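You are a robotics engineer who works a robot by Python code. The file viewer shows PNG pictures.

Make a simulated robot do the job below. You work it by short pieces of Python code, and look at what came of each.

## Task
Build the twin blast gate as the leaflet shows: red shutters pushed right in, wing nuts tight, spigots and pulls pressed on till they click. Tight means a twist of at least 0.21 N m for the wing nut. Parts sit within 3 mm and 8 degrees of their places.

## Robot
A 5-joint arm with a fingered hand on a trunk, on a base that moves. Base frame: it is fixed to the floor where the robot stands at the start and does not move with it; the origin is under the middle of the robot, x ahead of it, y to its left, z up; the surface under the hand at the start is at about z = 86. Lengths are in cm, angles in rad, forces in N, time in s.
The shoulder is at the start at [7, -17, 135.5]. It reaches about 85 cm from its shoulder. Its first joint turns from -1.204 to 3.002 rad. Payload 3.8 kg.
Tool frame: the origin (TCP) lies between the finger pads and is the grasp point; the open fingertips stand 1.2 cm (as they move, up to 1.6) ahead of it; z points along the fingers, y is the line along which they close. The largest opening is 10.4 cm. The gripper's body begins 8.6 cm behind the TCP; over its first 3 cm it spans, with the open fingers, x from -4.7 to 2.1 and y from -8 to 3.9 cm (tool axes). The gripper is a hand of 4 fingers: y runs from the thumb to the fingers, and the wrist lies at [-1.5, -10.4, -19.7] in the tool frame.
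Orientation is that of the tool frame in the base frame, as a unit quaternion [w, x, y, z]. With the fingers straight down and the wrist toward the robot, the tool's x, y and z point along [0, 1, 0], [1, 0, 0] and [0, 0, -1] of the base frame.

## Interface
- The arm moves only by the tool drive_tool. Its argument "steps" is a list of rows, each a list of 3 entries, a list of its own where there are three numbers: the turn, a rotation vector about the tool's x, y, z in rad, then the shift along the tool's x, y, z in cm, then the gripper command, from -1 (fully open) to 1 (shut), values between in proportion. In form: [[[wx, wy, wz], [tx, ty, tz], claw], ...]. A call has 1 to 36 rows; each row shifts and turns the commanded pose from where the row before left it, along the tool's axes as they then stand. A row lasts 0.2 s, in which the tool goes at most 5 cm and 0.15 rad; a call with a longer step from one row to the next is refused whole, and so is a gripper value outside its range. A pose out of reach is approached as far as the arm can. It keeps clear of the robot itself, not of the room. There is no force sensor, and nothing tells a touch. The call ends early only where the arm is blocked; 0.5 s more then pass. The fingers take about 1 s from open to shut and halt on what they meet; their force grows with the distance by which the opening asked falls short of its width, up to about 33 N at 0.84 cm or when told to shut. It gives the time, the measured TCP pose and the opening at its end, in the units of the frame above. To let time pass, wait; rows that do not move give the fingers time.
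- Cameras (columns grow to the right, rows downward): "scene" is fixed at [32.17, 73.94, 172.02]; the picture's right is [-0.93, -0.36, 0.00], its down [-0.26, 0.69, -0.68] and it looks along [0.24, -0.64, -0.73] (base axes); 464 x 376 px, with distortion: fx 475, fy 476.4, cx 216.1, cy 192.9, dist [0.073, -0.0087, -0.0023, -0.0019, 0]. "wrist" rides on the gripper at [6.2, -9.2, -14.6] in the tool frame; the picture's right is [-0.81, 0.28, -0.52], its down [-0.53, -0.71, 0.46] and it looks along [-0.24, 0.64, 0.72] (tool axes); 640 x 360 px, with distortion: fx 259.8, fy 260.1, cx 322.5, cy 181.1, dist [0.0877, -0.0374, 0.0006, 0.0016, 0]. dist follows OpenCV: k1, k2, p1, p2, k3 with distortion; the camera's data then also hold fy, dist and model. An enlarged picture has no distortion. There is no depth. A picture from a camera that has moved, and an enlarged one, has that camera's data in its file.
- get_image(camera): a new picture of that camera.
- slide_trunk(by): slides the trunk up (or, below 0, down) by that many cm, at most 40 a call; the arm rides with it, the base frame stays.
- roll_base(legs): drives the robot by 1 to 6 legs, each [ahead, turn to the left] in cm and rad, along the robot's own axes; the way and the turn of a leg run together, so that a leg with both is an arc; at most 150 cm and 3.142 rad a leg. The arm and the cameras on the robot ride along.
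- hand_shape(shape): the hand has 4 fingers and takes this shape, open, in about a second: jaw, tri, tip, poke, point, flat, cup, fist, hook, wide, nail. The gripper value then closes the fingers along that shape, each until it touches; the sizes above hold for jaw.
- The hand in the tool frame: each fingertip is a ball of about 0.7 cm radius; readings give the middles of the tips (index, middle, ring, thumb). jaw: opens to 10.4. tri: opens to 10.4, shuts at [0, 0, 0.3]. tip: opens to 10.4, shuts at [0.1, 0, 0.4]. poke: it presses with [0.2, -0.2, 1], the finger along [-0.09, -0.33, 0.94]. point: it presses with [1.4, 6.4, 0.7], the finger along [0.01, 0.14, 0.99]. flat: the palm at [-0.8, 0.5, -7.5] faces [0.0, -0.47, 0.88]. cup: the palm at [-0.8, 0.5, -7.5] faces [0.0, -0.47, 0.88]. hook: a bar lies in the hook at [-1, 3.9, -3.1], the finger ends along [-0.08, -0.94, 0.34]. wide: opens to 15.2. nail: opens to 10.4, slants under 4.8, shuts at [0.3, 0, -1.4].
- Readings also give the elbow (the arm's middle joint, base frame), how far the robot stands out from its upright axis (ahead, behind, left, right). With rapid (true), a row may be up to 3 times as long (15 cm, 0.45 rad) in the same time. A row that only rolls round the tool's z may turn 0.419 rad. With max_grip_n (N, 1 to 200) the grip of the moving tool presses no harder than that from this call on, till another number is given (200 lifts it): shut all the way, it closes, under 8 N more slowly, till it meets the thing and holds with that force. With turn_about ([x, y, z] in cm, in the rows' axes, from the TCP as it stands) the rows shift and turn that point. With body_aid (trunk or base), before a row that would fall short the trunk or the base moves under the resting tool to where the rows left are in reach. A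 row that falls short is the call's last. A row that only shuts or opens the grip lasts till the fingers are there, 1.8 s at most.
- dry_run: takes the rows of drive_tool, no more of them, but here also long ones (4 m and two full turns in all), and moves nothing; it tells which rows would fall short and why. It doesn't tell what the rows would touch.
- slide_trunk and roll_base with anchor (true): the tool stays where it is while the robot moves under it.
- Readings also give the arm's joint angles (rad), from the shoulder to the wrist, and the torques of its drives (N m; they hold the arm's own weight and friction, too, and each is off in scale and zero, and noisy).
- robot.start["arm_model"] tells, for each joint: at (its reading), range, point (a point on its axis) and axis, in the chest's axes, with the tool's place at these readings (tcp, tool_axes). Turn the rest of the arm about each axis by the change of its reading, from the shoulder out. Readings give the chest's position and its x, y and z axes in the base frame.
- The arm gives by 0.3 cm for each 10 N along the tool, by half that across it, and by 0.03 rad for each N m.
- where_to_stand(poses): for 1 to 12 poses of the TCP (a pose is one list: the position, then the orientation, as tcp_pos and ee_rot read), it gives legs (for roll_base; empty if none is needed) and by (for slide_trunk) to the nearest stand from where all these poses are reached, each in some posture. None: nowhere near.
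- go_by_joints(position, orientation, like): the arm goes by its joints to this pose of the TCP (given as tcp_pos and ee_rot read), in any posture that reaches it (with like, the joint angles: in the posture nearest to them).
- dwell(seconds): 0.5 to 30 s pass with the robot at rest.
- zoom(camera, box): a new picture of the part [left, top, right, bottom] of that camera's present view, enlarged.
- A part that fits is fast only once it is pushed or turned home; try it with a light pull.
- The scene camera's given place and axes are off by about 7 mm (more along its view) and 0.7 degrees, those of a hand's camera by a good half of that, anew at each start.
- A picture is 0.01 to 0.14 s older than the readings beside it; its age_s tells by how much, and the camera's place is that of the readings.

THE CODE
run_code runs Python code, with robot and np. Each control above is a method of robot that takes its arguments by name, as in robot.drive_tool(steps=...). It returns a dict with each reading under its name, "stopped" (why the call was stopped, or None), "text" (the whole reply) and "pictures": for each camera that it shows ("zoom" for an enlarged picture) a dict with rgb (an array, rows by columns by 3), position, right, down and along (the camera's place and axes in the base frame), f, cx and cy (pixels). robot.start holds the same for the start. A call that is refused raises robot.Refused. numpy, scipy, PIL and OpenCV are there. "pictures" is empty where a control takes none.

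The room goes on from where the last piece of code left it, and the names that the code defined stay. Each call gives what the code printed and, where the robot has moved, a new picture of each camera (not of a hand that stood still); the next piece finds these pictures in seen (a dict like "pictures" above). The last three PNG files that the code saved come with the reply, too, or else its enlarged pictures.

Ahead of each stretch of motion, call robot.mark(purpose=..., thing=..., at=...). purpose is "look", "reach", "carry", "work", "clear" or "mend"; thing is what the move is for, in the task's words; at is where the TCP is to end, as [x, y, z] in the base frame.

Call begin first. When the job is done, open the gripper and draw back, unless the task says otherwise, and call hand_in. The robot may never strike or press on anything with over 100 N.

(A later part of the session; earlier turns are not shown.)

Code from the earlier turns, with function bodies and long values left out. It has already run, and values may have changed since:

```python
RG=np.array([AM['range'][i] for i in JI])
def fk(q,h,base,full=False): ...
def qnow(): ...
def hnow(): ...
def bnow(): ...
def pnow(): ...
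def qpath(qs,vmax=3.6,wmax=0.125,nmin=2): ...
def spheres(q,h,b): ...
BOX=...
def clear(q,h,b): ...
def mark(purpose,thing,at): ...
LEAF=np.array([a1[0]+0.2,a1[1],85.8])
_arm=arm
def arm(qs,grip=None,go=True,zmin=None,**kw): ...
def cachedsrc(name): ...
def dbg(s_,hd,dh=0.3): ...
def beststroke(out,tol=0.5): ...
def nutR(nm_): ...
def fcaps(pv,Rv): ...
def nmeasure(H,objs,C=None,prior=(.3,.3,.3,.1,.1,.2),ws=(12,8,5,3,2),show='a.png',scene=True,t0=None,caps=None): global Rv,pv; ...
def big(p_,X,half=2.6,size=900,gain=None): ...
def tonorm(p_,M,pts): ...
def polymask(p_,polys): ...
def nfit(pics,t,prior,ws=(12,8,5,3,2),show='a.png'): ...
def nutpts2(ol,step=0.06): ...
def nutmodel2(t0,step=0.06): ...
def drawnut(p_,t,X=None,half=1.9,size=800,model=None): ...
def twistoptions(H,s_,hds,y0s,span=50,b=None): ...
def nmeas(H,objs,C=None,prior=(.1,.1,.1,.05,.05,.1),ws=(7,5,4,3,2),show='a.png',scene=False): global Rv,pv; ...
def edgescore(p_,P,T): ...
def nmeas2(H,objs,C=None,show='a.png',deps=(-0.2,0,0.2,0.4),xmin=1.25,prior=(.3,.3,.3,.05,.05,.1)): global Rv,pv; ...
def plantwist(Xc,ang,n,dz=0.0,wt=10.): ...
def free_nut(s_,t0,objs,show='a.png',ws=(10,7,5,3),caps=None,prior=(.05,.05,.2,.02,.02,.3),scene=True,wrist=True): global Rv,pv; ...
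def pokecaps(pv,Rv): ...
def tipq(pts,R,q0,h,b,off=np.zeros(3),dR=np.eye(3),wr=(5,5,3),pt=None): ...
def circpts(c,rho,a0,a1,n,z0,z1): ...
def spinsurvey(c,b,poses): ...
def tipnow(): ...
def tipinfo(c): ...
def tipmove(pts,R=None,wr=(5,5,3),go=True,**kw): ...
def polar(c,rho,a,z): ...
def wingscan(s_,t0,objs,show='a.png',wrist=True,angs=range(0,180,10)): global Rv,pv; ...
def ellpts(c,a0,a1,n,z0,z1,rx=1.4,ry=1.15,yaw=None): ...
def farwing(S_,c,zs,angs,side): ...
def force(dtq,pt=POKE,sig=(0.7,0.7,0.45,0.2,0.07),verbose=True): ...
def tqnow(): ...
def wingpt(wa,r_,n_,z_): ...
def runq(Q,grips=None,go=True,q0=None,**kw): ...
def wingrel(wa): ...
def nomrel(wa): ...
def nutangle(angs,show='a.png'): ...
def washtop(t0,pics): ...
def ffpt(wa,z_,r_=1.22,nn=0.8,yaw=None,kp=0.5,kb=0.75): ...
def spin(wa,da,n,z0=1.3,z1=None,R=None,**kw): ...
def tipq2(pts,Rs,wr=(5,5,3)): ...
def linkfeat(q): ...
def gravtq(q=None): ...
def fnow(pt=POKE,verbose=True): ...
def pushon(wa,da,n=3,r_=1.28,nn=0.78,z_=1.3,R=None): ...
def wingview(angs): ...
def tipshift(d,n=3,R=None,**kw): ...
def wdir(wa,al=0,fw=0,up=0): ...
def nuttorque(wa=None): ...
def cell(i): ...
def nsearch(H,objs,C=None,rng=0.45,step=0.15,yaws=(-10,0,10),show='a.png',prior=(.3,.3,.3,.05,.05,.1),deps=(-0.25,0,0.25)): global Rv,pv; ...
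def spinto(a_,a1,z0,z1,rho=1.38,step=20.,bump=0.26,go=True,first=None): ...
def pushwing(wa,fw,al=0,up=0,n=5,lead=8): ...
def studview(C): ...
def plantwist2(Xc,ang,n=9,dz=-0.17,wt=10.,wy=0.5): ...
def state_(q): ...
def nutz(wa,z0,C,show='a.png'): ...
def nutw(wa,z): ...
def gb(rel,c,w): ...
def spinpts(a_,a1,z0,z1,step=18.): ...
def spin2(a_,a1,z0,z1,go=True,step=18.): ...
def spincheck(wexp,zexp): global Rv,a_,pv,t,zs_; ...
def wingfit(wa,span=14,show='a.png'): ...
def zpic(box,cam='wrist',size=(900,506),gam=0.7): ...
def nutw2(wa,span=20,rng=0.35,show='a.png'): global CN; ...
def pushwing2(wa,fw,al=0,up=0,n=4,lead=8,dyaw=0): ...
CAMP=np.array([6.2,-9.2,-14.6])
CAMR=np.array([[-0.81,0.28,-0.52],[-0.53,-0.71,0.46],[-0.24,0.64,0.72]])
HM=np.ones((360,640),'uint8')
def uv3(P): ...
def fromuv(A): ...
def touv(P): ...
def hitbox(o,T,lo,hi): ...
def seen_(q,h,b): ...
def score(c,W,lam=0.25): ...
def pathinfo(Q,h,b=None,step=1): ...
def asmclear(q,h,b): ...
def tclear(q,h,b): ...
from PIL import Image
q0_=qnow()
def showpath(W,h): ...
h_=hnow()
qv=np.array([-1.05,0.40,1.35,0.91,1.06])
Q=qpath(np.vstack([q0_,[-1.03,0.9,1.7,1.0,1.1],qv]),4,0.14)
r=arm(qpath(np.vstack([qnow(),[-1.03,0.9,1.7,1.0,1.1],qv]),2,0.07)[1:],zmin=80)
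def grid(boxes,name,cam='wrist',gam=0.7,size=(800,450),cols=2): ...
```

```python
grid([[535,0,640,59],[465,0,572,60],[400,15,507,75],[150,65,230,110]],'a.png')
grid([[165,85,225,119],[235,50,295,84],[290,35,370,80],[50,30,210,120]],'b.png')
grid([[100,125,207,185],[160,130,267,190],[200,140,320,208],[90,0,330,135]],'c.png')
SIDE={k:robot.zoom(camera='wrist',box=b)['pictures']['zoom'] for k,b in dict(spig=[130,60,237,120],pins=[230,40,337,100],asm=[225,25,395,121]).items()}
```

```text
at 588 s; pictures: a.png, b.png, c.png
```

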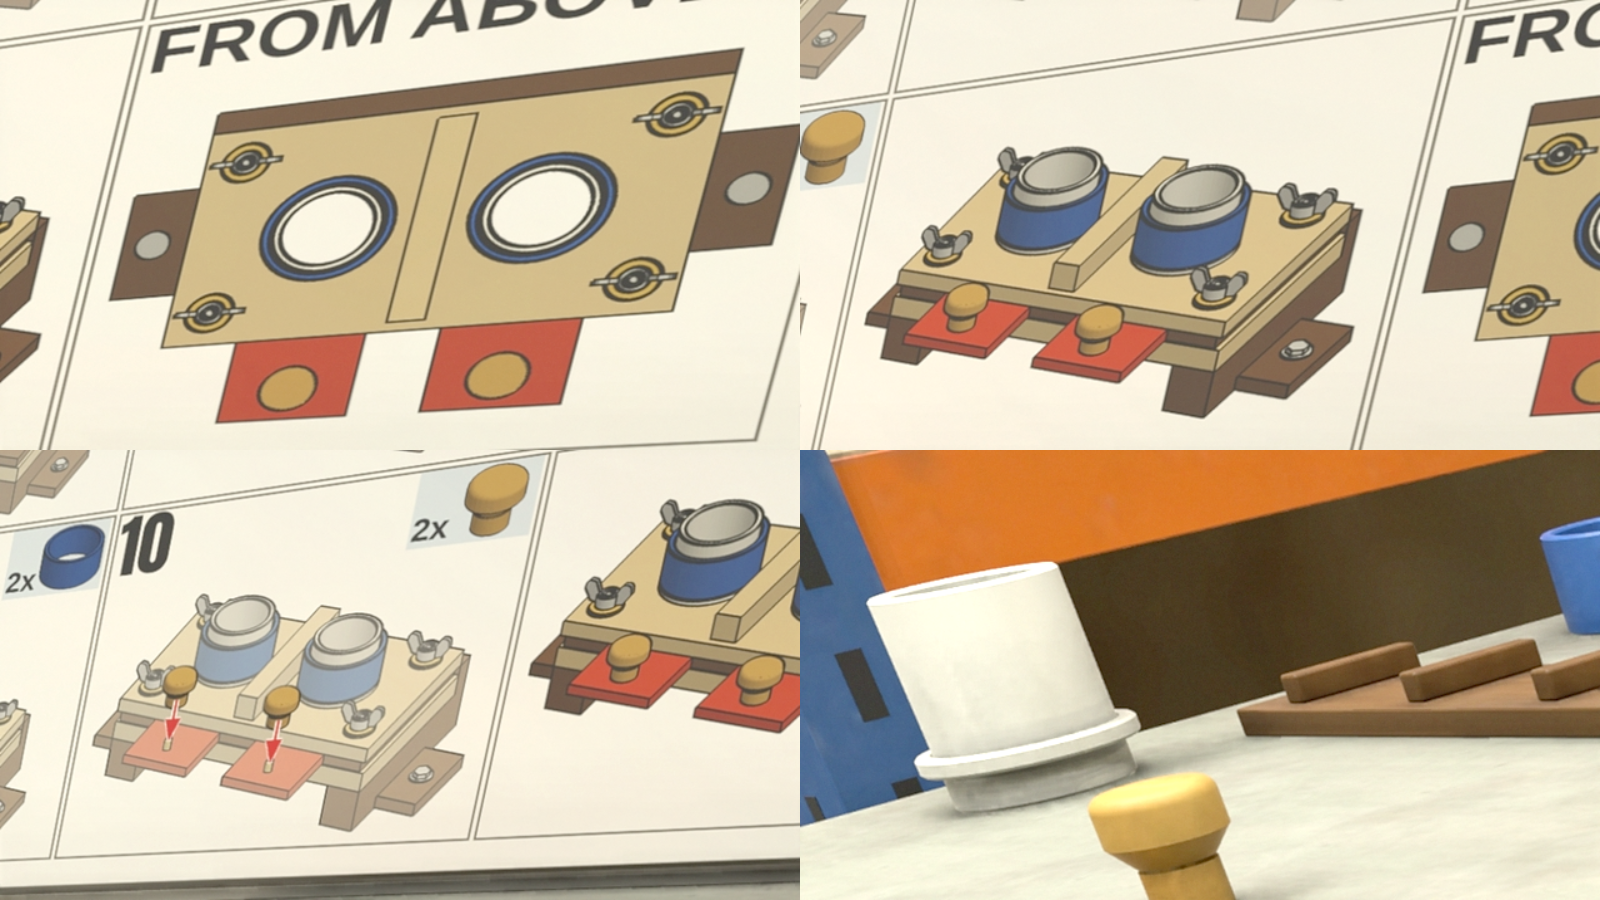

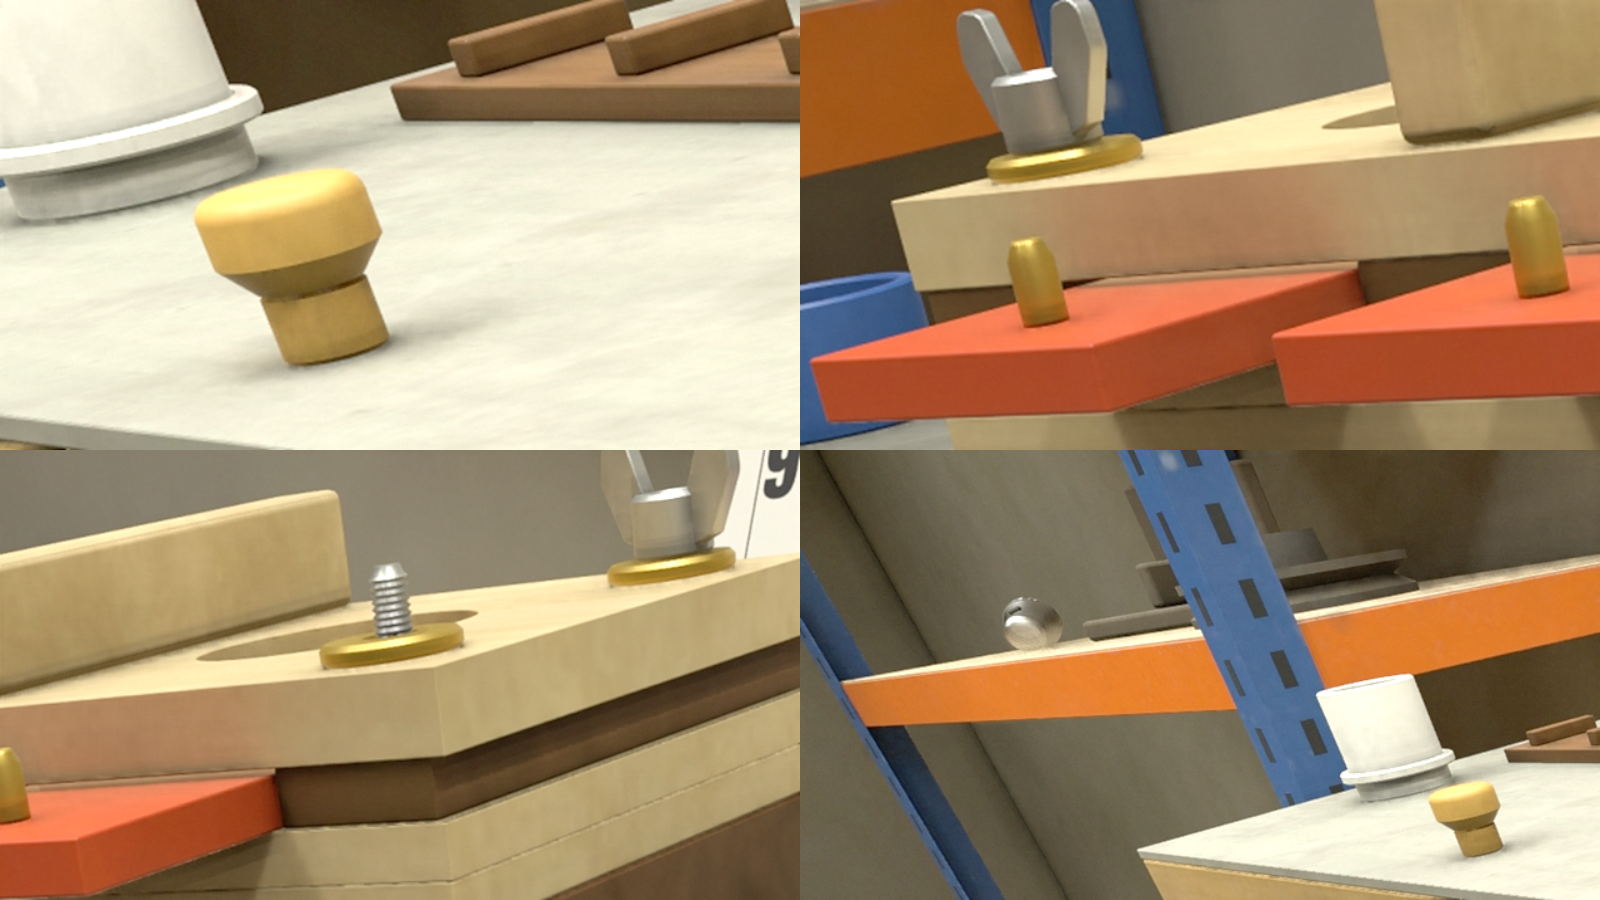

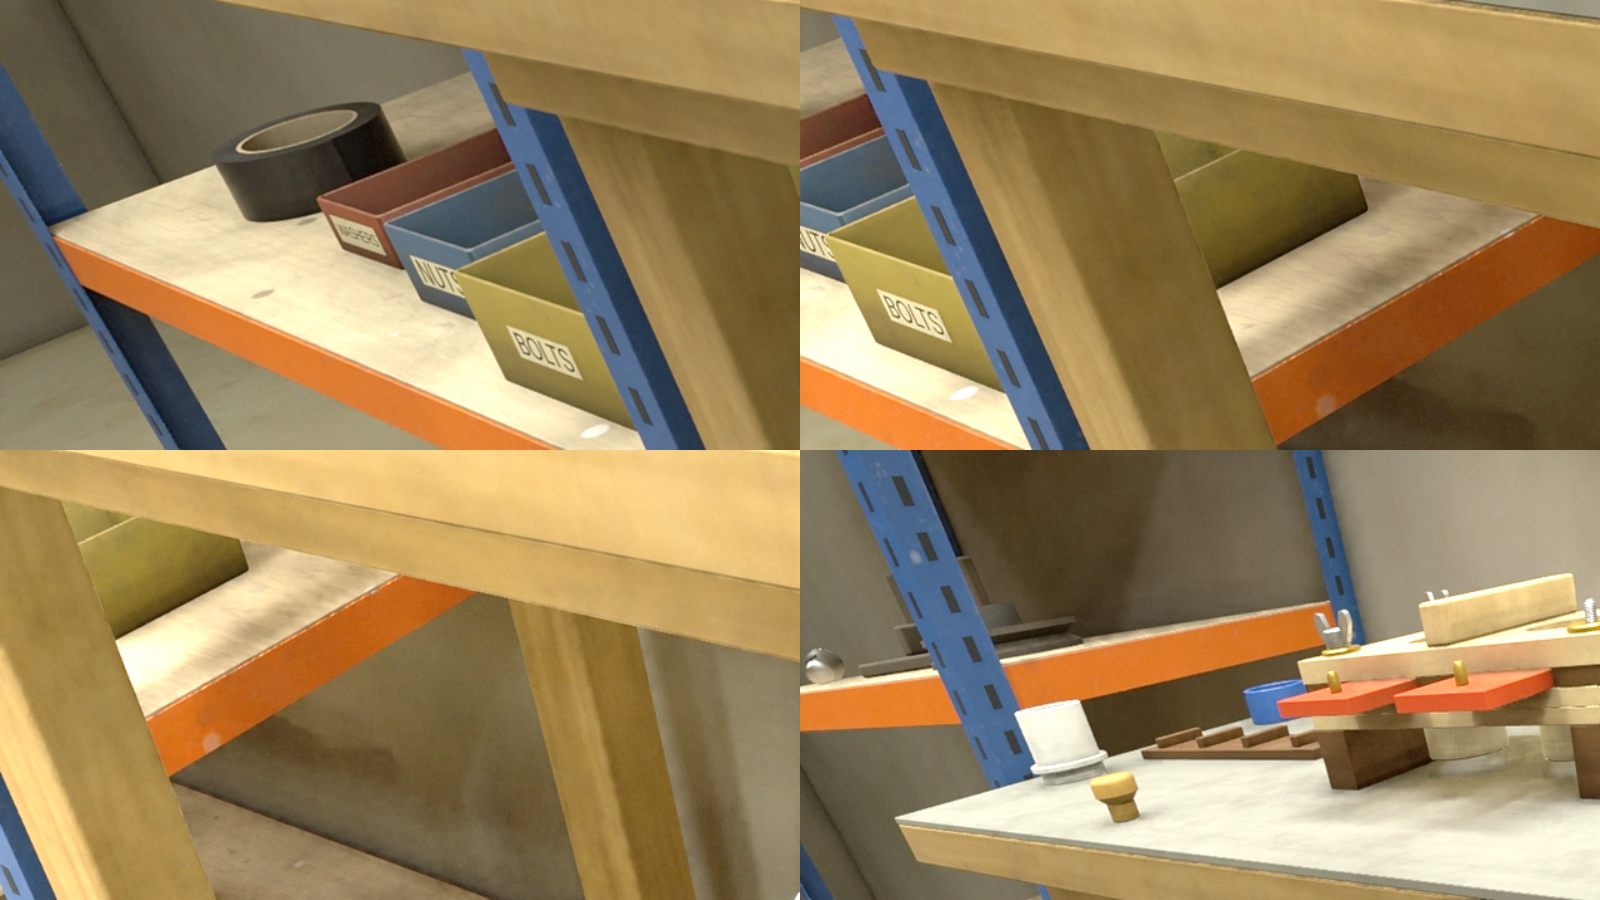

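```python
q2=np.array([-0.86,0.24,1.04,0.53,2.32])
Q=qpath(np.vstack([qnow(),q2]),2,0.07);print(min(tclear(q,hnow(),bnow()) for q in Q))
mark('look','fourth wing nut',fk(q2,hnow(),bnow())[0])
r=arm(Q[1:],zmin=68)
print(r['stopped'],qnow(),hnow(),pnow())
```

```text
6.3681325409743925
None [-0.859  0.241  1.04   0.527  2.325] 139.47 [ 11.95 -22.24  72.8 ]
at 591 s; pictures: scene, wrist
```

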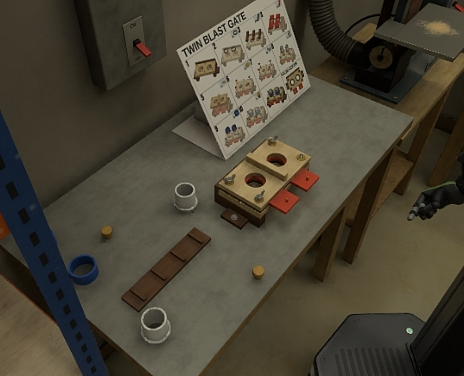

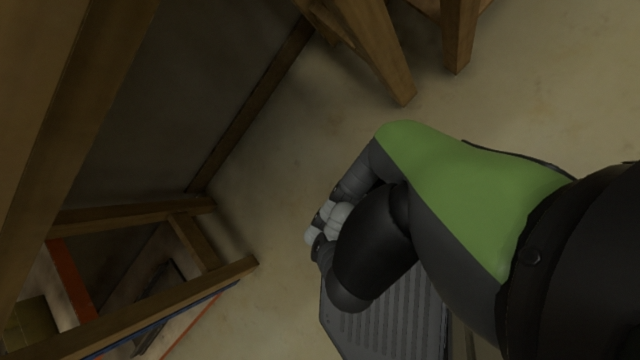

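```python
grid([[260,0,420,90],[220,70,380,160],[170,135,330,225],[170,200,330,290]],'a.png')
grid([[380,0,540,90],[480,0,640,90],[340,70,500,160],[480,80,640,170]],'b.png')
grid([[170,270,330,360],[60,200,220,290],[0,260,178,360],[160,160,267,220]],'c.png')
```

```text
at 591 s; pictures: a.png, b.png, c.png
```

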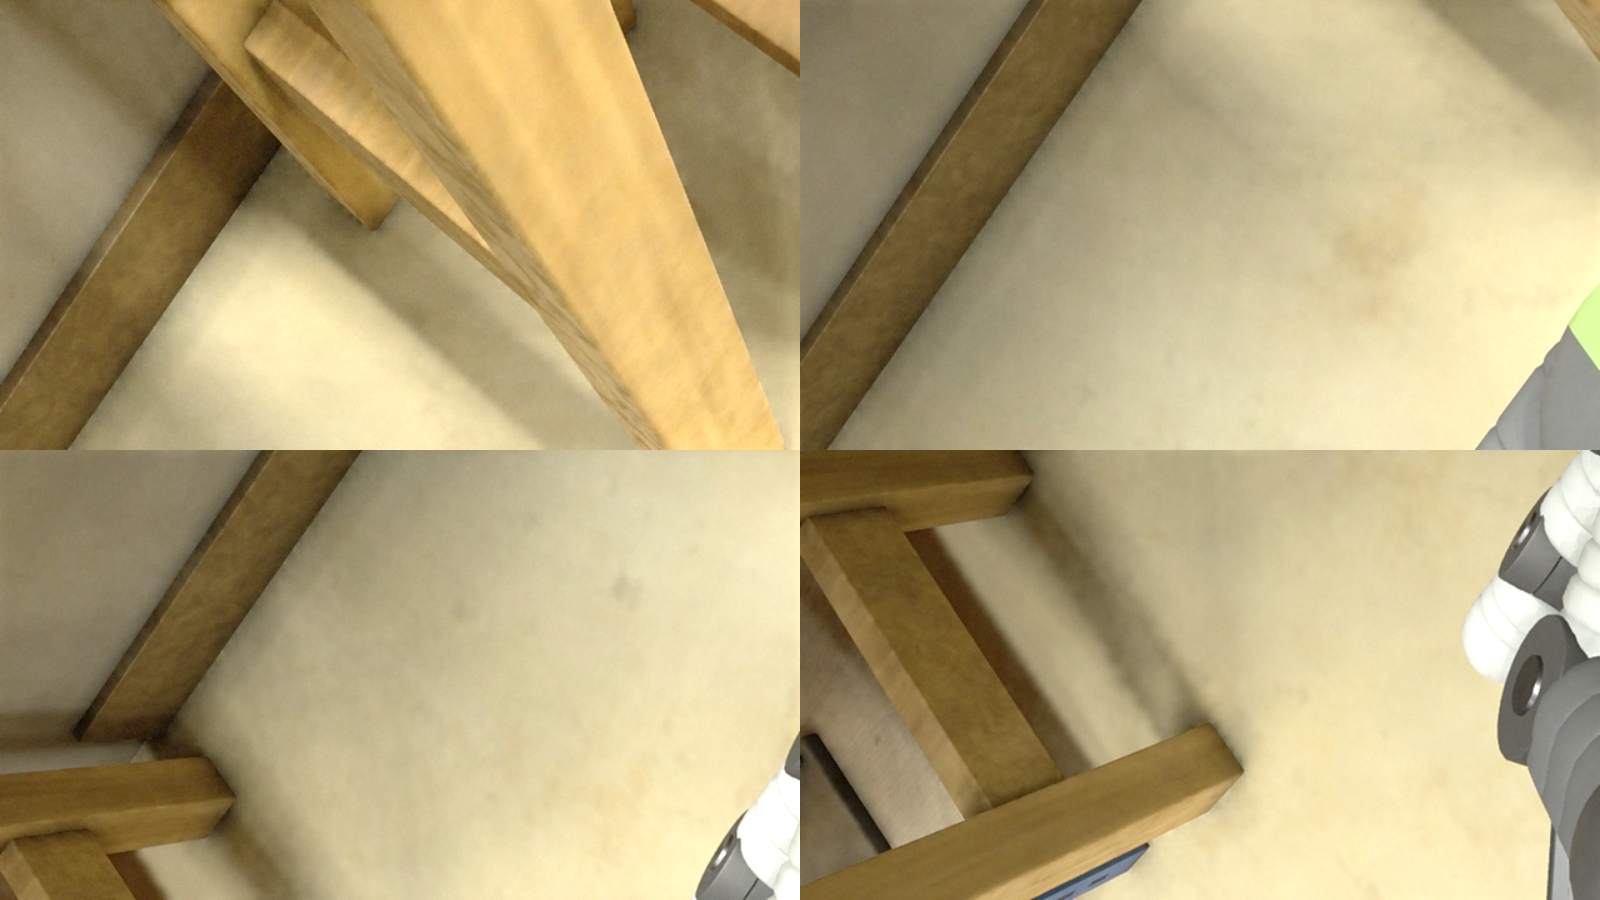

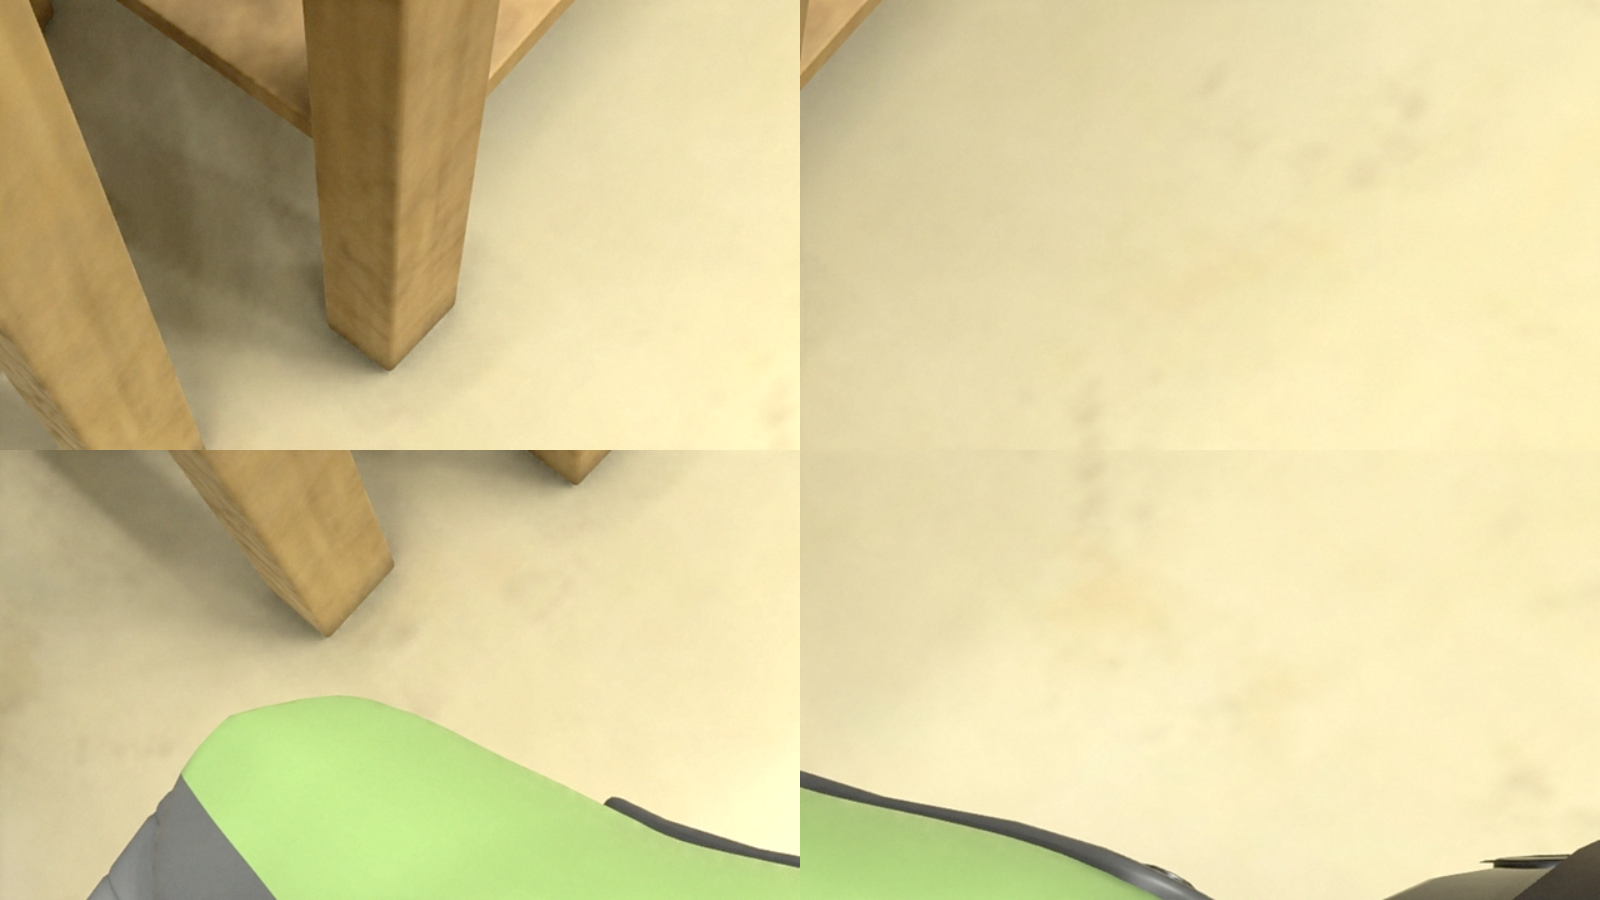

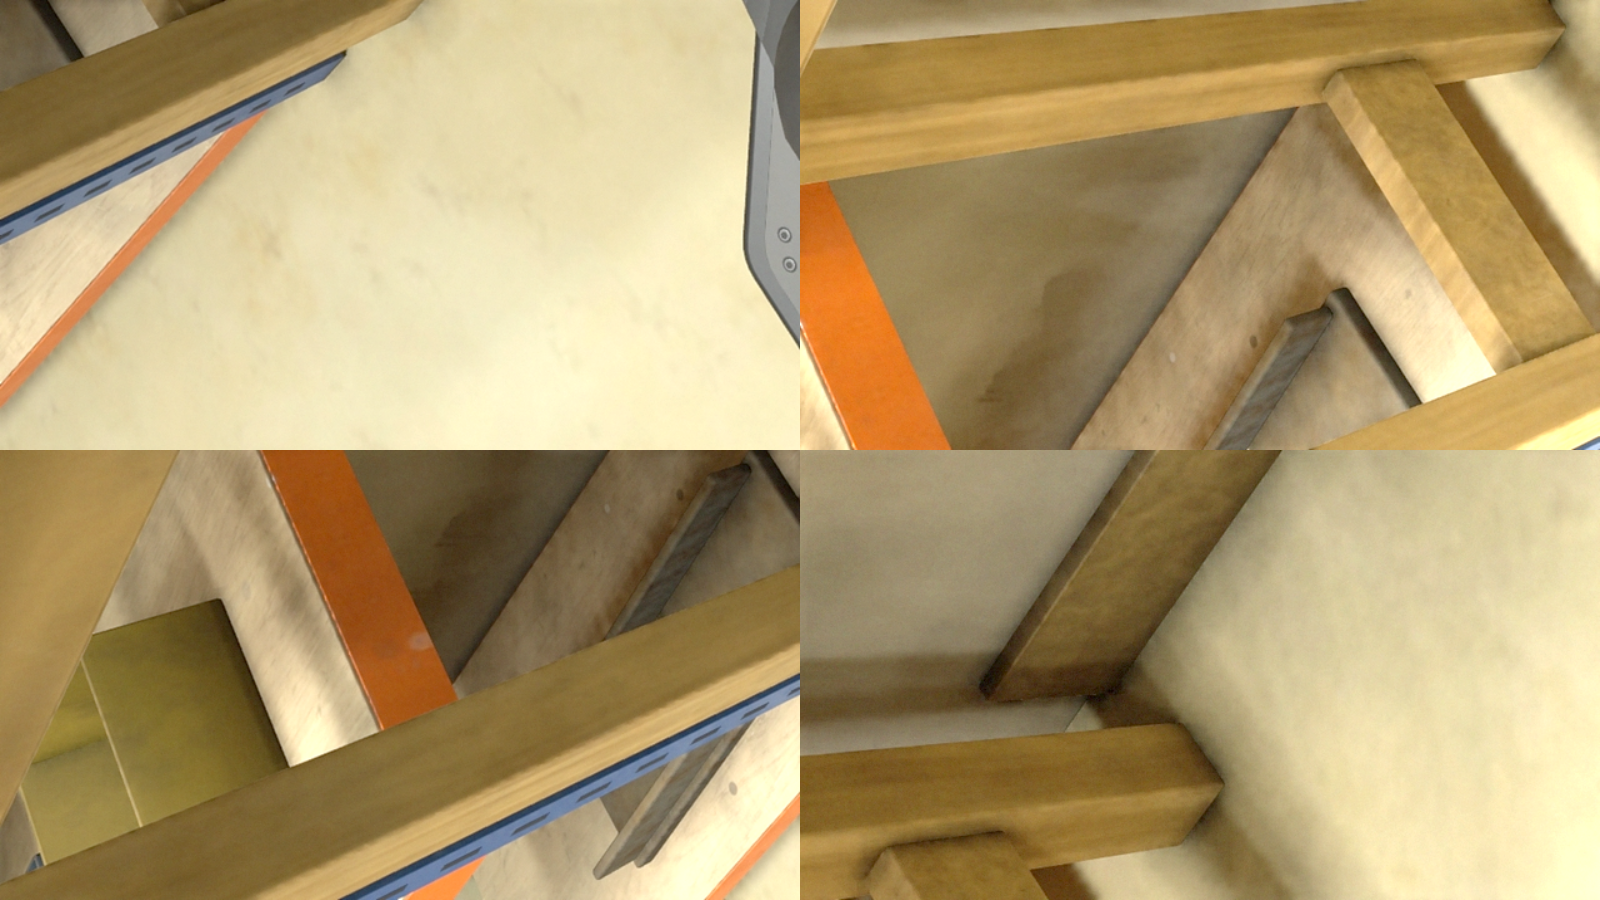

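```python
grid([[160,85,240,165],[270,40,350,120]],'a.png',cam='scene',size=(800,800))
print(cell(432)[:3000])
```

```text
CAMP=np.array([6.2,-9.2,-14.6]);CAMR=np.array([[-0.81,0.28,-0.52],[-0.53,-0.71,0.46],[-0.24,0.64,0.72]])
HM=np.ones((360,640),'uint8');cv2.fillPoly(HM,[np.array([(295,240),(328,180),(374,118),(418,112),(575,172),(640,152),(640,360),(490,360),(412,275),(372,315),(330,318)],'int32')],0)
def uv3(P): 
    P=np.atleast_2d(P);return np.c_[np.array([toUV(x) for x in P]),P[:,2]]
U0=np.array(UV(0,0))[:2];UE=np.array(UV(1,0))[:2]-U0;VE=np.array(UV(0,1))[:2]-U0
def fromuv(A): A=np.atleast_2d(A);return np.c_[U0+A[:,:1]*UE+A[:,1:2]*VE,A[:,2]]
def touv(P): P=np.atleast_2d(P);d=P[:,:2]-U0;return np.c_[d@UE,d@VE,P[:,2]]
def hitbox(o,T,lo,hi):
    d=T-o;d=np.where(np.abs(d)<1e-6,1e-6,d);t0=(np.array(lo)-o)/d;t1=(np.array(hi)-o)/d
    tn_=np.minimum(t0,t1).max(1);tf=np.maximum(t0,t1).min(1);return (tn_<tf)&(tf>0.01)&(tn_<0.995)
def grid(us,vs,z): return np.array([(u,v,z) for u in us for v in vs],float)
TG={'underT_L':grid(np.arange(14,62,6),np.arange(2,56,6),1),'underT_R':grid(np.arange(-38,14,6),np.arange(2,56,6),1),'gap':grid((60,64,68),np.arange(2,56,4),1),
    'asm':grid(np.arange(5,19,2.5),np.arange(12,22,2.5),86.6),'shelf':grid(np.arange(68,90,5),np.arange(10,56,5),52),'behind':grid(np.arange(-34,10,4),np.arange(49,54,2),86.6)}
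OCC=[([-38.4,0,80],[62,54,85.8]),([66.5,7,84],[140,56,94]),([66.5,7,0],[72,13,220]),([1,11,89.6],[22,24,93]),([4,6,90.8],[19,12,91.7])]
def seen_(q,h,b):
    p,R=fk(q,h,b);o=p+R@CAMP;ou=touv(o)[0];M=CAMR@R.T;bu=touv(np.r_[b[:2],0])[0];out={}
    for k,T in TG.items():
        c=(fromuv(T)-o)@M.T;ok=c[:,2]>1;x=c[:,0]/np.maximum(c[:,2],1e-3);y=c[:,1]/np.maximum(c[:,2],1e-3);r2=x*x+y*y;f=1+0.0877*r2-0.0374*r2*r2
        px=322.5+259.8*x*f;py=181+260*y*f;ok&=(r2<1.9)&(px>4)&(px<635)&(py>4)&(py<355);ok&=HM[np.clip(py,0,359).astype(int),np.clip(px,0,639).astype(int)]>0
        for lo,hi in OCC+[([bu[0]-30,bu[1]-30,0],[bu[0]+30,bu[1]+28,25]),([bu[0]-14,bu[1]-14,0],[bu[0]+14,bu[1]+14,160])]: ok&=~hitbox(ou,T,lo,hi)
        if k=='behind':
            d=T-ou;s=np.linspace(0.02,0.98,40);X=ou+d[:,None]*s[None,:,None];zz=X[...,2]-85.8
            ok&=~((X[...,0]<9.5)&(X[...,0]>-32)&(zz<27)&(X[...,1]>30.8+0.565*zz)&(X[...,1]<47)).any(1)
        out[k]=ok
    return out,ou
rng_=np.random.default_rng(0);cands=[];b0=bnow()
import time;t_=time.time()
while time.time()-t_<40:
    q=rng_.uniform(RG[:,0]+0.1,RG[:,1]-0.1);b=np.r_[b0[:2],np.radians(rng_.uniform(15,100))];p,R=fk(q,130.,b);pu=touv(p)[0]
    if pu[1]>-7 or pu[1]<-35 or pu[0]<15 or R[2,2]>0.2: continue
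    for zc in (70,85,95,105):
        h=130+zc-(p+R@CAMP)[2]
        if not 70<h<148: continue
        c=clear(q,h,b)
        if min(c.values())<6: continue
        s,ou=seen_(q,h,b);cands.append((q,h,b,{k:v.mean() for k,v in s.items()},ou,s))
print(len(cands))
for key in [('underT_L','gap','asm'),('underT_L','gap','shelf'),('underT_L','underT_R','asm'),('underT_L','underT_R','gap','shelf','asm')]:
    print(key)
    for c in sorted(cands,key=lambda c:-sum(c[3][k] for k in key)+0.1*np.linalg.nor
at 591 s; pictures: a.png
```

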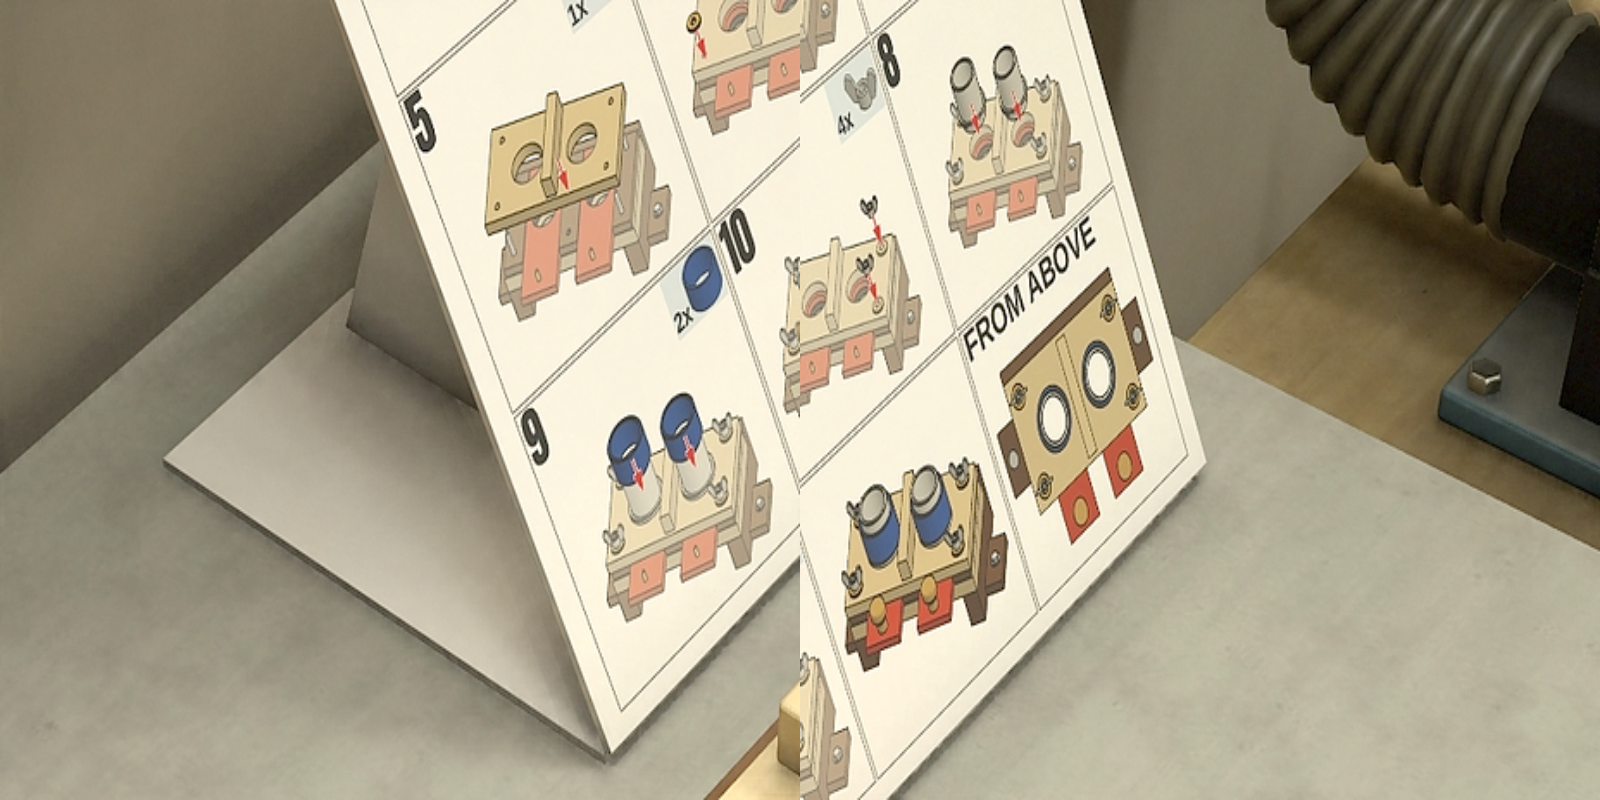

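```python
print(qnow(), hnow(), bnow(), pnow())
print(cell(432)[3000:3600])
for n in ['clear','spheres','asmclear']:
    print(n, cachedsrc(n))
print(RG)
```

```text
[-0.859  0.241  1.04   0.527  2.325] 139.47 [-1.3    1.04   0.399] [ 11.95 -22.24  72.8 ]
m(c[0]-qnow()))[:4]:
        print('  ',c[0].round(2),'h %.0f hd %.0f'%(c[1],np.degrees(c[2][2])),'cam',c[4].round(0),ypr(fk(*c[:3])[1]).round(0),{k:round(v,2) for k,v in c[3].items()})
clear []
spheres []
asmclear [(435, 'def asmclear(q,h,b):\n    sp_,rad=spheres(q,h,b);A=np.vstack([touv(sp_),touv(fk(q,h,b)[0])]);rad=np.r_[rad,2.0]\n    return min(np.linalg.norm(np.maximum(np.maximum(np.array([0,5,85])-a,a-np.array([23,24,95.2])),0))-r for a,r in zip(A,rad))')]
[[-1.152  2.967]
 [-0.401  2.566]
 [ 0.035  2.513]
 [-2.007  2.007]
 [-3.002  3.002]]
at 591 s; pictures: none, as the robot has not moved
```

```python
import re
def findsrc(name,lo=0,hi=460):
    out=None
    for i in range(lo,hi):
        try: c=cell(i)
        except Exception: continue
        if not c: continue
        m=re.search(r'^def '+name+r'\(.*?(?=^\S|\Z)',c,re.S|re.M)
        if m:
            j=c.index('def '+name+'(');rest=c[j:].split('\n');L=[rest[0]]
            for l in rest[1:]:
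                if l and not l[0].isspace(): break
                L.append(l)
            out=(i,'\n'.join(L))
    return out
for n in ['clear','spheres','qpath','legpath','fk']:
    print(findsrc(n))
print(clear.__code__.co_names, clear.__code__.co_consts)
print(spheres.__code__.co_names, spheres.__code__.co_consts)
```

```text
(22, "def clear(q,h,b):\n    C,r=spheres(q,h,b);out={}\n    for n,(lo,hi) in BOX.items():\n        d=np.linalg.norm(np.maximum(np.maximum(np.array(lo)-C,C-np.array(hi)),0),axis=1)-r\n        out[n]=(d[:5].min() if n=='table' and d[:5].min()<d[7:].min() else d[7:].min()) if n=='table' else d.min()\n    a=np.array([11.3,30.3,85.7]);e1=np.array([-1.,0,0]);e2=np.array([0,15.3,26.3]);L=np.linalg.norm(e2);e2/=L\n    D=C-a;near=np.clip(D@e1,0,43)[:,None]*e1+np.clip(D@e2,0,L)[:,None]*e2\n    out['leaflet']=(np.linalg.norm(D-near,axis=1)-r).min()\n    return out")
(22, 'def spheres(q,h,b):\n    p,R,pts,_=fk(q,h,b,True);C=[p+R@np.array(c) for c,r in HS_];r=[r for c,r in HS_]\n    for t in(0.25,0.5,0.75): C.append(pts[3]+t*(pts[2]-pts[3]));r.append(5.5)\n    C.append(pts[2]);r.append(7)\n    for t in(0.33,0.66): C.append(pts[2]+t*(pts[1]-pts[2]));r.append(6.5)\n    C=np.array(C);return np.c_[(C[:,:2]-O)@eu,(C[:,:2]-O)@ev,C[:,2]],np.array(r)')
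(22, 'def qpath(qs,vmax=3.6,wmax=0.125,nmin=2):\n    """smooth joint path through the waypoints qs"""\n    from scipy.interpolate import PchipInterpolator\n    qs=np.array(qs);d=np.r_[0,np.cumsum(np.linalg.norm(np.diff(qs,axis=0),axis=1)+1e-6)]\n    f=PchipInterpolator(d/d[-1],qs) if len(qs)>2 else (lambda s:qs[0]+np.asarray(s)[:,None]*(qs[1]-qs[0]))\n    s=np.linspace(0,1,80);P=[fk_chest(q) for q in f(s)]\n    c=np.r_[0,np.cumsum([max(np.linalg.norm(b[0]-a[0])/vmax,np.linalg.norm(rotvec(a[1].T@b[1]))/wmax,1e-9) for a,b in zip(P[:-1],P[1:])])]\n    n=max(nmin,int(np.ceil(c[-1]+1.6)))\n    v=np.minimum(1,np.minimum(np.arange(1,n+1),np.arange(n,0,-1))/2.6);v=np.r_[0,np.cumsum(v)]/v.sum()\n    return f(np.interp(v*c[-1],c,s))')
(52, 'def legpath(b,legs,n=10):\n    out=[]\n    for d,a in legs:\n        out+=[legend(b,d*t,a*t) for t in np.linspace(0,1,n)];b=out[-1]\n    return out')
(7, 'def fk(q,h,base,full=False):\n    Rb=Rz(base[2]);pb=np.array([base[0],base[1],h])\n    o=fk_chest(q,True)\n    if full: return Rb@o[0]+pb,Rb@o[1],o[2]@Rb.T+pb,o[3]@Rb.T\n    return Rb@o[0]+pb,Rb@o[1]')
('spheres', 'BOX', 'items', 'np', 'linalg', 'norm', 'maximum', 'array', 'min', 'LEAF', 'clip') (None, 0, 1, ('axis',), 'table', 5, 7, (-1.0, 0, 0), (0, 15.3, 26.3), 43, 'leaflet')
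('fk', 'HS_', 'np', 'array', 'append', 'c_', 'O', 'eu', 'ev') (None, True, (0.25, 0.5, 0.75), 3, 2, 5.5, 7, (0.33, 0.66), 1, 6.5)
at 591 s; pictures: none, as the robot has not moved
```

```python
print(LEAF)
def ugrid(us,vs,z): return np.array([(u,v,z) for u in us for v in vs],float)
TB={'strip':ugrid(np.arange(-36,-3,3),(49,51,53),86.9),'mid':ugrid(np.arange(-20,-1,3),(35,38,41,44),87.1),'right':ugrid((-30,-27,-24),(35,38,41,44),87.1),'edge':ugrid((-36.5,-34),(35,39,43,47),86.9)}
TBall=np.vstack(list(TB.values()));TBk=np.concatenate([[k]*len(v) for k,v in TB.items()]);TBw=fromuv(TBall)
def seenB(q,h,b):
    p,R=fk(q,h,b);o=p+R@CAMP;ou=touv(o)[0];M=CAMR@R.T;T=TBall
    c=(TBw-o)@M.T;ok=c[:,2]>1;x=c[:,0]/np.maximum(c[:,2],1e-3);y=c[:,1]/np.maximum(c[:,2],1e-3);r2=x*x+y*y;f=1+0.0877*r2-0.0374*r2*r2
    px=322.5+259.8*x*f;py=181+260*y*f;ok&=(r2<1.9)&(px>6)&(px<633)&(py>6)&(py<353);ok&=HM[np.clip(py,0,359).astype(int),np.clip(px,0,639).astype(int)]>0
    d=T-ou;g=lambda X:X[...,1]-30.8-0.58*(X[...,2]-85.8)
    t=g(ou)/(g(ou)-g(T)+1e-9);X=ou+d*t[:,None]
    ok&=~((t>0)&(t<1)&(X[:,0]<9.8)&(X[:,0]>-32.5)&(X[:,2]<112.5))
    for ur in (0,-22.5):
        t=(ur-ou[0])/(d[:,0]+1e-9);X=ou+d*t[:,None]
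        ok&=~((t>0)&(t<1)&(g(X)>0)&(X[:,1]<46.3-0.1*(X[:,2]-85.8)))
    for n in ('swbox','sandbelt','sandtab'): ok&=~hitbox(ou,T,*BOX[n])
    return {k:ok[TBk==k].mean() for k in TB},ou
import time
rng_=np.random.default_rng(1);cb=[];b0=bnow();t_=time.time();n_=0
while time.time()-t_<50:
    q=rng_.uniform(RG[:,0]+0.08,RG[:,1]-0.08);b=np.r_[b0[:2],np.radians(rng_.uniform(-20,80))];p,R=fk(q,140.,b);n_+=1
    cu=touv(p+R@CAMP)[0]
    if cu[1]<33: continue
    for h in (115,123,131,139,147):
        if cu[2]+h-140<92 or cu[2]+h-140>150: continue
        s,ou=seenB(q,h,b)
        if sum(s.values())<0.4: continue
        c=min(clear(q,h,b).values())
        if c>2: cb.append((q,h,b,s,ou,c))
print(n_,len(cb))
for key in [('strip',),('strip','mid'),('strip','mid','right','edge')]:
    print(key)
    for c in sorted(cb,key=lambda c:-sum(c[3][k] for k in key))[:6]:
        print('  ',c[0].round(2),'h %.0f hd %.0f'%(c[1],np.degrees(c[2][2])),'cam',c[4].round(0),'tcp',touv(fk(*c[:3])[0])[0].round(0),'clr %.1f'%c[5],{k:round(float(v),2) for k,v in c[3].items()})
```

```text
[ 9.484 30.823 85.8  ]
224673 1224
('strip',)
   [ 1.12  1.62  0.65 -1.77  0.47] h 123 hd 58 cam [ -0.  48. 134.] tcp [-13.  48. 120.] clr 2.1 {'strip': 1.0, 'mid': 0.0, 'right': 0.0, 'edge': 0.25}
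   [ 1.12  1.62  0.65 -1.77  0.47] h 131 hd 58 cam [ -0.  48. 142.] tcp [-13.  48. 128.] clr 2.1 {'strip': 1.0, 'mid': 0.0, 'right': 0.0, 'edge': 0.25}
   [ 1.12  1.62  0.65 -1.77  0.47] h 139 hd 58 cam [ -0.  48. 150.] tcp [-13.  48. 136.] clr 2.1 {'strip': 1.0, 'mid': 0.0, 'right': 0.0, 'edge': 0.25}
   [ 1.56  0.76  0.17 -1.74  1.1 ] h 139 hd 16 cam [-14.  50. 138.] tcp [-15.  44. 121.] clr 2.4 {'strip': 1.0, 'mid': 0.25, 'right': 0.17, 'edge': 0.5}
   [ 1.56  0.76  0.17 -1.74  1.1 ] h 147 hd 16 cam [-14.  50. 146.] tcp [-15.  44. 129.] clr 2.4 {'strip': 1.0, 'mid': 0.25, 'right': 0.17, 'edge': 0.25}
   [ 1.28  0.58  0.34 -1.81  2.85] h 139 hd 10 cam [-22.  46. 129.] tcp [-18.  43. 111.] clr 2.9 {'strip': 1.0, 'mid': 0.0, 'right': 0.0, 'edge': 0.38}
('strip', 'mid')
   [ 1.43  0.39  0.22 -1.75  2.27] h 139 hd 13 cam [ -2.  51. 132.] tcp [  1.  45. 115.] clr 2.1 {'strip': 0.76, 'mid': 0.5, 'right': 0.08, 'edge': 0.0}
   [ 1.56  0.76  0.17 -1.74  1.1 ] h 139 hd 16 cam [-14.  50. 138.] tcp [-15.  44. 121.] clr 2.4 {'strip': 1.0, 'mid': 0.25, 'right': 0.17, 'edge': 0.5}
   [ 1.56  0.76  0.17 -1.74  1.1 ] h 147 hd 16 cam [-14.  50. 146.] tcp [-15.  44. 129.] clr 2.4 {'strip': 1.0, 'mid': 0.25, 'right': 0.17, 'edge': 0.25}
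   [ 1.73  1.34  0.26 -1.83  1.39] h 131 hd 38 cam [-24.  50. 137.] tcp [-19.  46. 119.] clr 2.5 {'strip': 1.0, 'mid': 0.25, 'right': 0.25, 'edge': 0.62}
   [ 1.73  1.34  0.26 -1.83  1.39] h 139 hd 38 cam [-24.  50. 145.] tcp [-19.  46. 127.] clr 2.5 {'strip': 1.0, 'mid': 0.25, 'right': 0.25, 'edge': 0.38}
   [ 1.08  0.66  0.65 -1.87  1.52] h 147 hd 14 cam [-12.  49. 135.] tcp [-16.  42. 119.] clr 3.0 {'strip': 1.0, 'mid': 0.25, 'right': 0.17, 'edge': 0.5}
('strip', 'mid', 'right', 'edge')
   [ 1.73  1.34  0.26 -1.83  1.39] h 131 hd 38 cam [-24.  50. 137.] tcp [-19.  46. 119.] clr 2.5 {'strip': 1.0, 'mid': 0.25, 'right': 0.25, 'edge': 0.62}
   [ 1.75  1.27  0.25 -1.88  2.01] h 139 hd 19 cam [-49.  38. 144.] tcp [-40.  38. 128.] clr 3.0 {'strip': 0.67, 'mid': 0.0, 'right': 0.42, 'edge': 1.0}
   [-1.    2.16  0.77  1.05 -1.19] h 131 hd 5 cam [-42.  40. 126.] tcp [-31.  42. 112.] clr 3.3 {'strip': 0.58, 'mid': 0.0, 'right': 0.5, 'edge': 1.0}
   [-0.91  1.73  0.28  1.48 -2.21] h 139 hd 27 cam [-34.  44. 139.] tcp [-24.  43. 124.] clr 6.0 {'strip': 1.0, 'mid': 0.0, 'right': 0.0, 'edge': 1.0}
   [-0.91  1.73  0.28  1.48 -2.21] h 147 hd 27 cam [-34.  44. 147.] tcp [-24.  43. 132.] clr 7.9 {'strip': 1.0, 'mid': 0.0, 'right': 0.0, 'edge': 1.0}
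   [ 1.56  1.74  0.15 -1.78  1.99] h 131 hd 51 cam [-33.  45. 130.] tcp [-27.  41. 113.] clr 5.6 {'strip': 1.0, 'mid': 0.0, 'right': 0.0, 'edge': 1.0}
at 591 s; pictures: none, as the robot has not moved
```

```python
b0=bnow()
def scoreB(q,h,b,cmin=4.5):
    if np.any(q<RG[:,0]+0.06) or np.any(q>RG[:,1]-0.06): return -9,None,None,None
    s,ou=seenB(q,h,b);c=min(clear(q,h,b).values())
    return 2*s['strip']+s['mid']+0.6*s['right']+0.6*s['edge']-0.5*max(0,cmin-c)+0.01*min(c,8),s,ou,c
seeds=sorted(cb,key=lambda c:-(2*c[3]['strip']+c[3]['mid']+0.6*c[3]['right']+0.6*c[3]['edge'])+abs(c[2][2]-b0[2]))[:24]
res=[];t_=time.time()
for c in seeds:
    q=c[0].copy();h=min(max(c[1],139.5),147.5);sc=scoreB(q,h,b0)
    for it in range(900):
        sg=0.15*(1-it/1000)
        qn=q+rng_.normal(0,sg,5)*(rng_.random(5)<0.6);hn=np.clip(h+rng_.normal(0,2),130,147.5);s2=scoreB(qn,hn,b0)
        if s2[0]>=sc[0]: q,h,sc=qn,hn,s2
    res.append((sc[0],q,h,sc))
    if time.time()-t_>50: break
for s0,q,h,sc in sorted(res,key=lambda x:-x[0]):
    if sc[1]: print('%.2f'%s0,q.round(2),'h %.0f'%h,'cam',sc[2].round(0),'tcp',touv(fk(q,h,b0)[0])[0].round(0),'clr %.1f'%sc[3],{k:round(float(v),2) for k,v in sc[1].items()})
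```

```text
3.01 [ 1.58  1.07  0.19 -1.87  2.  ] h 130 cam [-31.  48. 130.] tcp [-25.  43. 113.] clr 4.7 {'strip': 1.0, 'mid': 0.21, 'right': 0.25, 'edge': 1.0}
2.88 [-1.06  1.84  0.11  1.59 -1.31] h 148 cam [-43.  43. 149.] tcp [-31.  44. 135.] clr 9.4 {'strip': 1.0, 'mid': 0.0, 'right': 0.33, 'edge': 1.0}
2.88 [ 1.75  1.25  0.1  -1.66  1.8 ] h 142 cam [-42.  44. 144.] tcp [-35.  43. 128.] clr 8.6 {'strip': 1.0, 'mid': 0.0, 'right': 0.33, 'edge': 1.0}
2.88 [ 1.75  1.26  0.11 -1.76  1.8 ] h 141 cam [-42.  43. 143.] tcp [-34.  41. 127.] clr 8.2 {'strip': 1.0, 'mid': 0.0, 'right': 0.33, 'edge': 1.0}
2.88 [ 1.78  1.26  0.11 -1.7   1.82] h 142 cam [-42.  43. 145.] tcp [-35.  42. 128.] clr 8.3 {'strip': 1.0, 'mid': 0.0, 'right': 0.33, 'edge': 1.0}
2.88 [ 1.7   1.2   0.2  -1.76  2.06] h 134 cam [-40.  44. 138.] tcp [-33.  44. 121.] clr 8.3 {'strip': 1.0, 'mid': 0.0, 'right': 0.33, 'edge': 1.0}
2.88 [ 1.71  1.22  0.21 -1.85  1.8 ] h 132 cam [-40.  44. 136.] tcp [-32.  41. 119.] clr 8.1 {'strip': 1.0, 'mid': 0.0, 'right': 0.33, 'edge': 1.0}
2.88 [ 1.58  1.19  0.11 -1.68  2.2 ] h 139 cam [-40.  44. 137.] tcp [-34.  43. 120.] clr 8.9 {'strip': 1.0, 'mid': 0.0, 'right': 0.33, 'edge': 1.0}
2.88 [ 1.73  1.26  0.14 -1.74  1.76] h 141 cam [-42.  43. 143.] tcp [-35.  41. 127.] clr 8.0 {'strip': 1.0, 'mid': 0.0, 'right': 0.33, 'edge': 1.0}
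2.88 [ 1.77  1.25  0.12 -1.67  1.77] h 141 cam [-42.  44. 144.] tcp [-35.  43. 128.] clr 8.5 {'strip': 1.0, 'mid': 0.0, 'right': 0.33, 'edge': 1.0}
2.88 [-1.07  1.87  0.23  1.53 -1.15] h 143 cam [-41.  44. 141.] tcp [-29.  45. 128.] clr 8.0 {'strip': 1.0, 'mid': 0.0, 'right': 0.33, 'edge': 1.0}
2.88 [ 1.58  1.19  0.12 -1.69  2.03] h 138 cam [-40.  45. 137.] tcp [-34.  42. 119.] clr 8.2 {'strip': 1.0, 'mid': 0.0, 'right': 0.33, 'edge': 1.0}
2.88 [ 1.73  1.22  0.19 -1.78  2.  ] h 135 cam [-41.  44. 139.] tcp [-33.  43. 122.] clr 8.5 {'strip': 1.0, 'mid': 0.0, 'right': 0.33, 'edge': 1.0}
2.88 [-0.92  1.83  0.16  1.56 -1.29] h 145 cam [-43.  43. 147.] tcp [-30.  45. 135.] clr 8.3 {'strip': 1.0, 'mid': 0.0, 'right': 0.33, 'edge': 1.0}
2.88 [ 1.81  1.27  0.12 -1.72  1.79] h 143 cam [-43.  43. 146.] tcp [-34.  42. 130.] clr 8.3 {'strip': 1.0, 'mid': 0.0, 'right': 0.33, 'edge': 1.0}
2.88 [-1.01  1.84  0.22  1.55 -1.16] h 147 cam [-42.  43. 145.] tcp [-29.  44. 133.] clr 8.8 {'strip': 1.0, 'mid': 0.0, 'right': 0.33, 'edge': 1.0}
2.88 [ 1.72  1.26  0.1  -1.73  1.73] h 142 cam [-42.  43. 143.] tcp [-34.  41. 127.] clr 8.0 {'strip': 1.0, 'mid': 0.0, 'right': 0.33, 'edge': 1.0}
2.88 [-1.04  1.8   0.15  1.56 -1.54] h 148 cam [-43.  43. 148.] tcp [-32.  43. 134.] clr 7.7 {'strip': 1.0, 'mid': 0.0, 'right': 0.33, 'edge': 1.0}
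2.78 [ 2.09  1.21  0.19 -1.83  1.86] h 146 cam [-41.  42. 159.] tcp [-30.  44. 144.] clr 11.2 {'strip': 1.0, 'mid': 0.0, 'right': 0.17, 'edge': 1.0}
2.68 [ 1.64  1.23  0.28 -1.52  0.51] h 142 cam [-32.  43. 149.] tcp [-36.  43. 131.] clr 8.3 {'strip': 1.0, 'mid': 0.0, 'right': 0.0, 'edge': 1.0}
2.68 [ 1.47  1.24  0.5  -1.84  0.73] h 146 cam [-32.  43. 153.] tcp [-36.  39. 135.] clr 8.2 {'strip': 1.0, 'mid': 0.0, 'right': 0.0, 'edge': 1.0}
2.68 [ 2.38  0.87  0.32 -1.73  1.8 ] h 146 cam [-28.  39. 184.] tcp [-17.  46. 172.] clr 8.4 {'strip': 1.0, 'mid': 0.0, 'right': 0.0, 'edge': 1.0}
2.68 [ 1.55  1.24  0.22 -1.69  0.64] h 147 cam [-33.  43. 148.] tcp [-35.  38. 131.] clr 8.3 {'strip': 1.0, 'mid': 0.0, 'right': 0.0, 'edge': 1.0}
2.64 [ 0.93  0.7   0.39 -1.82  1.62] h 147 cam [ -7.  48. 120.] tcp [-12.  37. 107.] clr 4.2 {'strip': 0.94, 'mid': 0.5, 'right': 0.08, 'edge': 0.5}
at 591 s; pictures: none, as the robot has not moved
```

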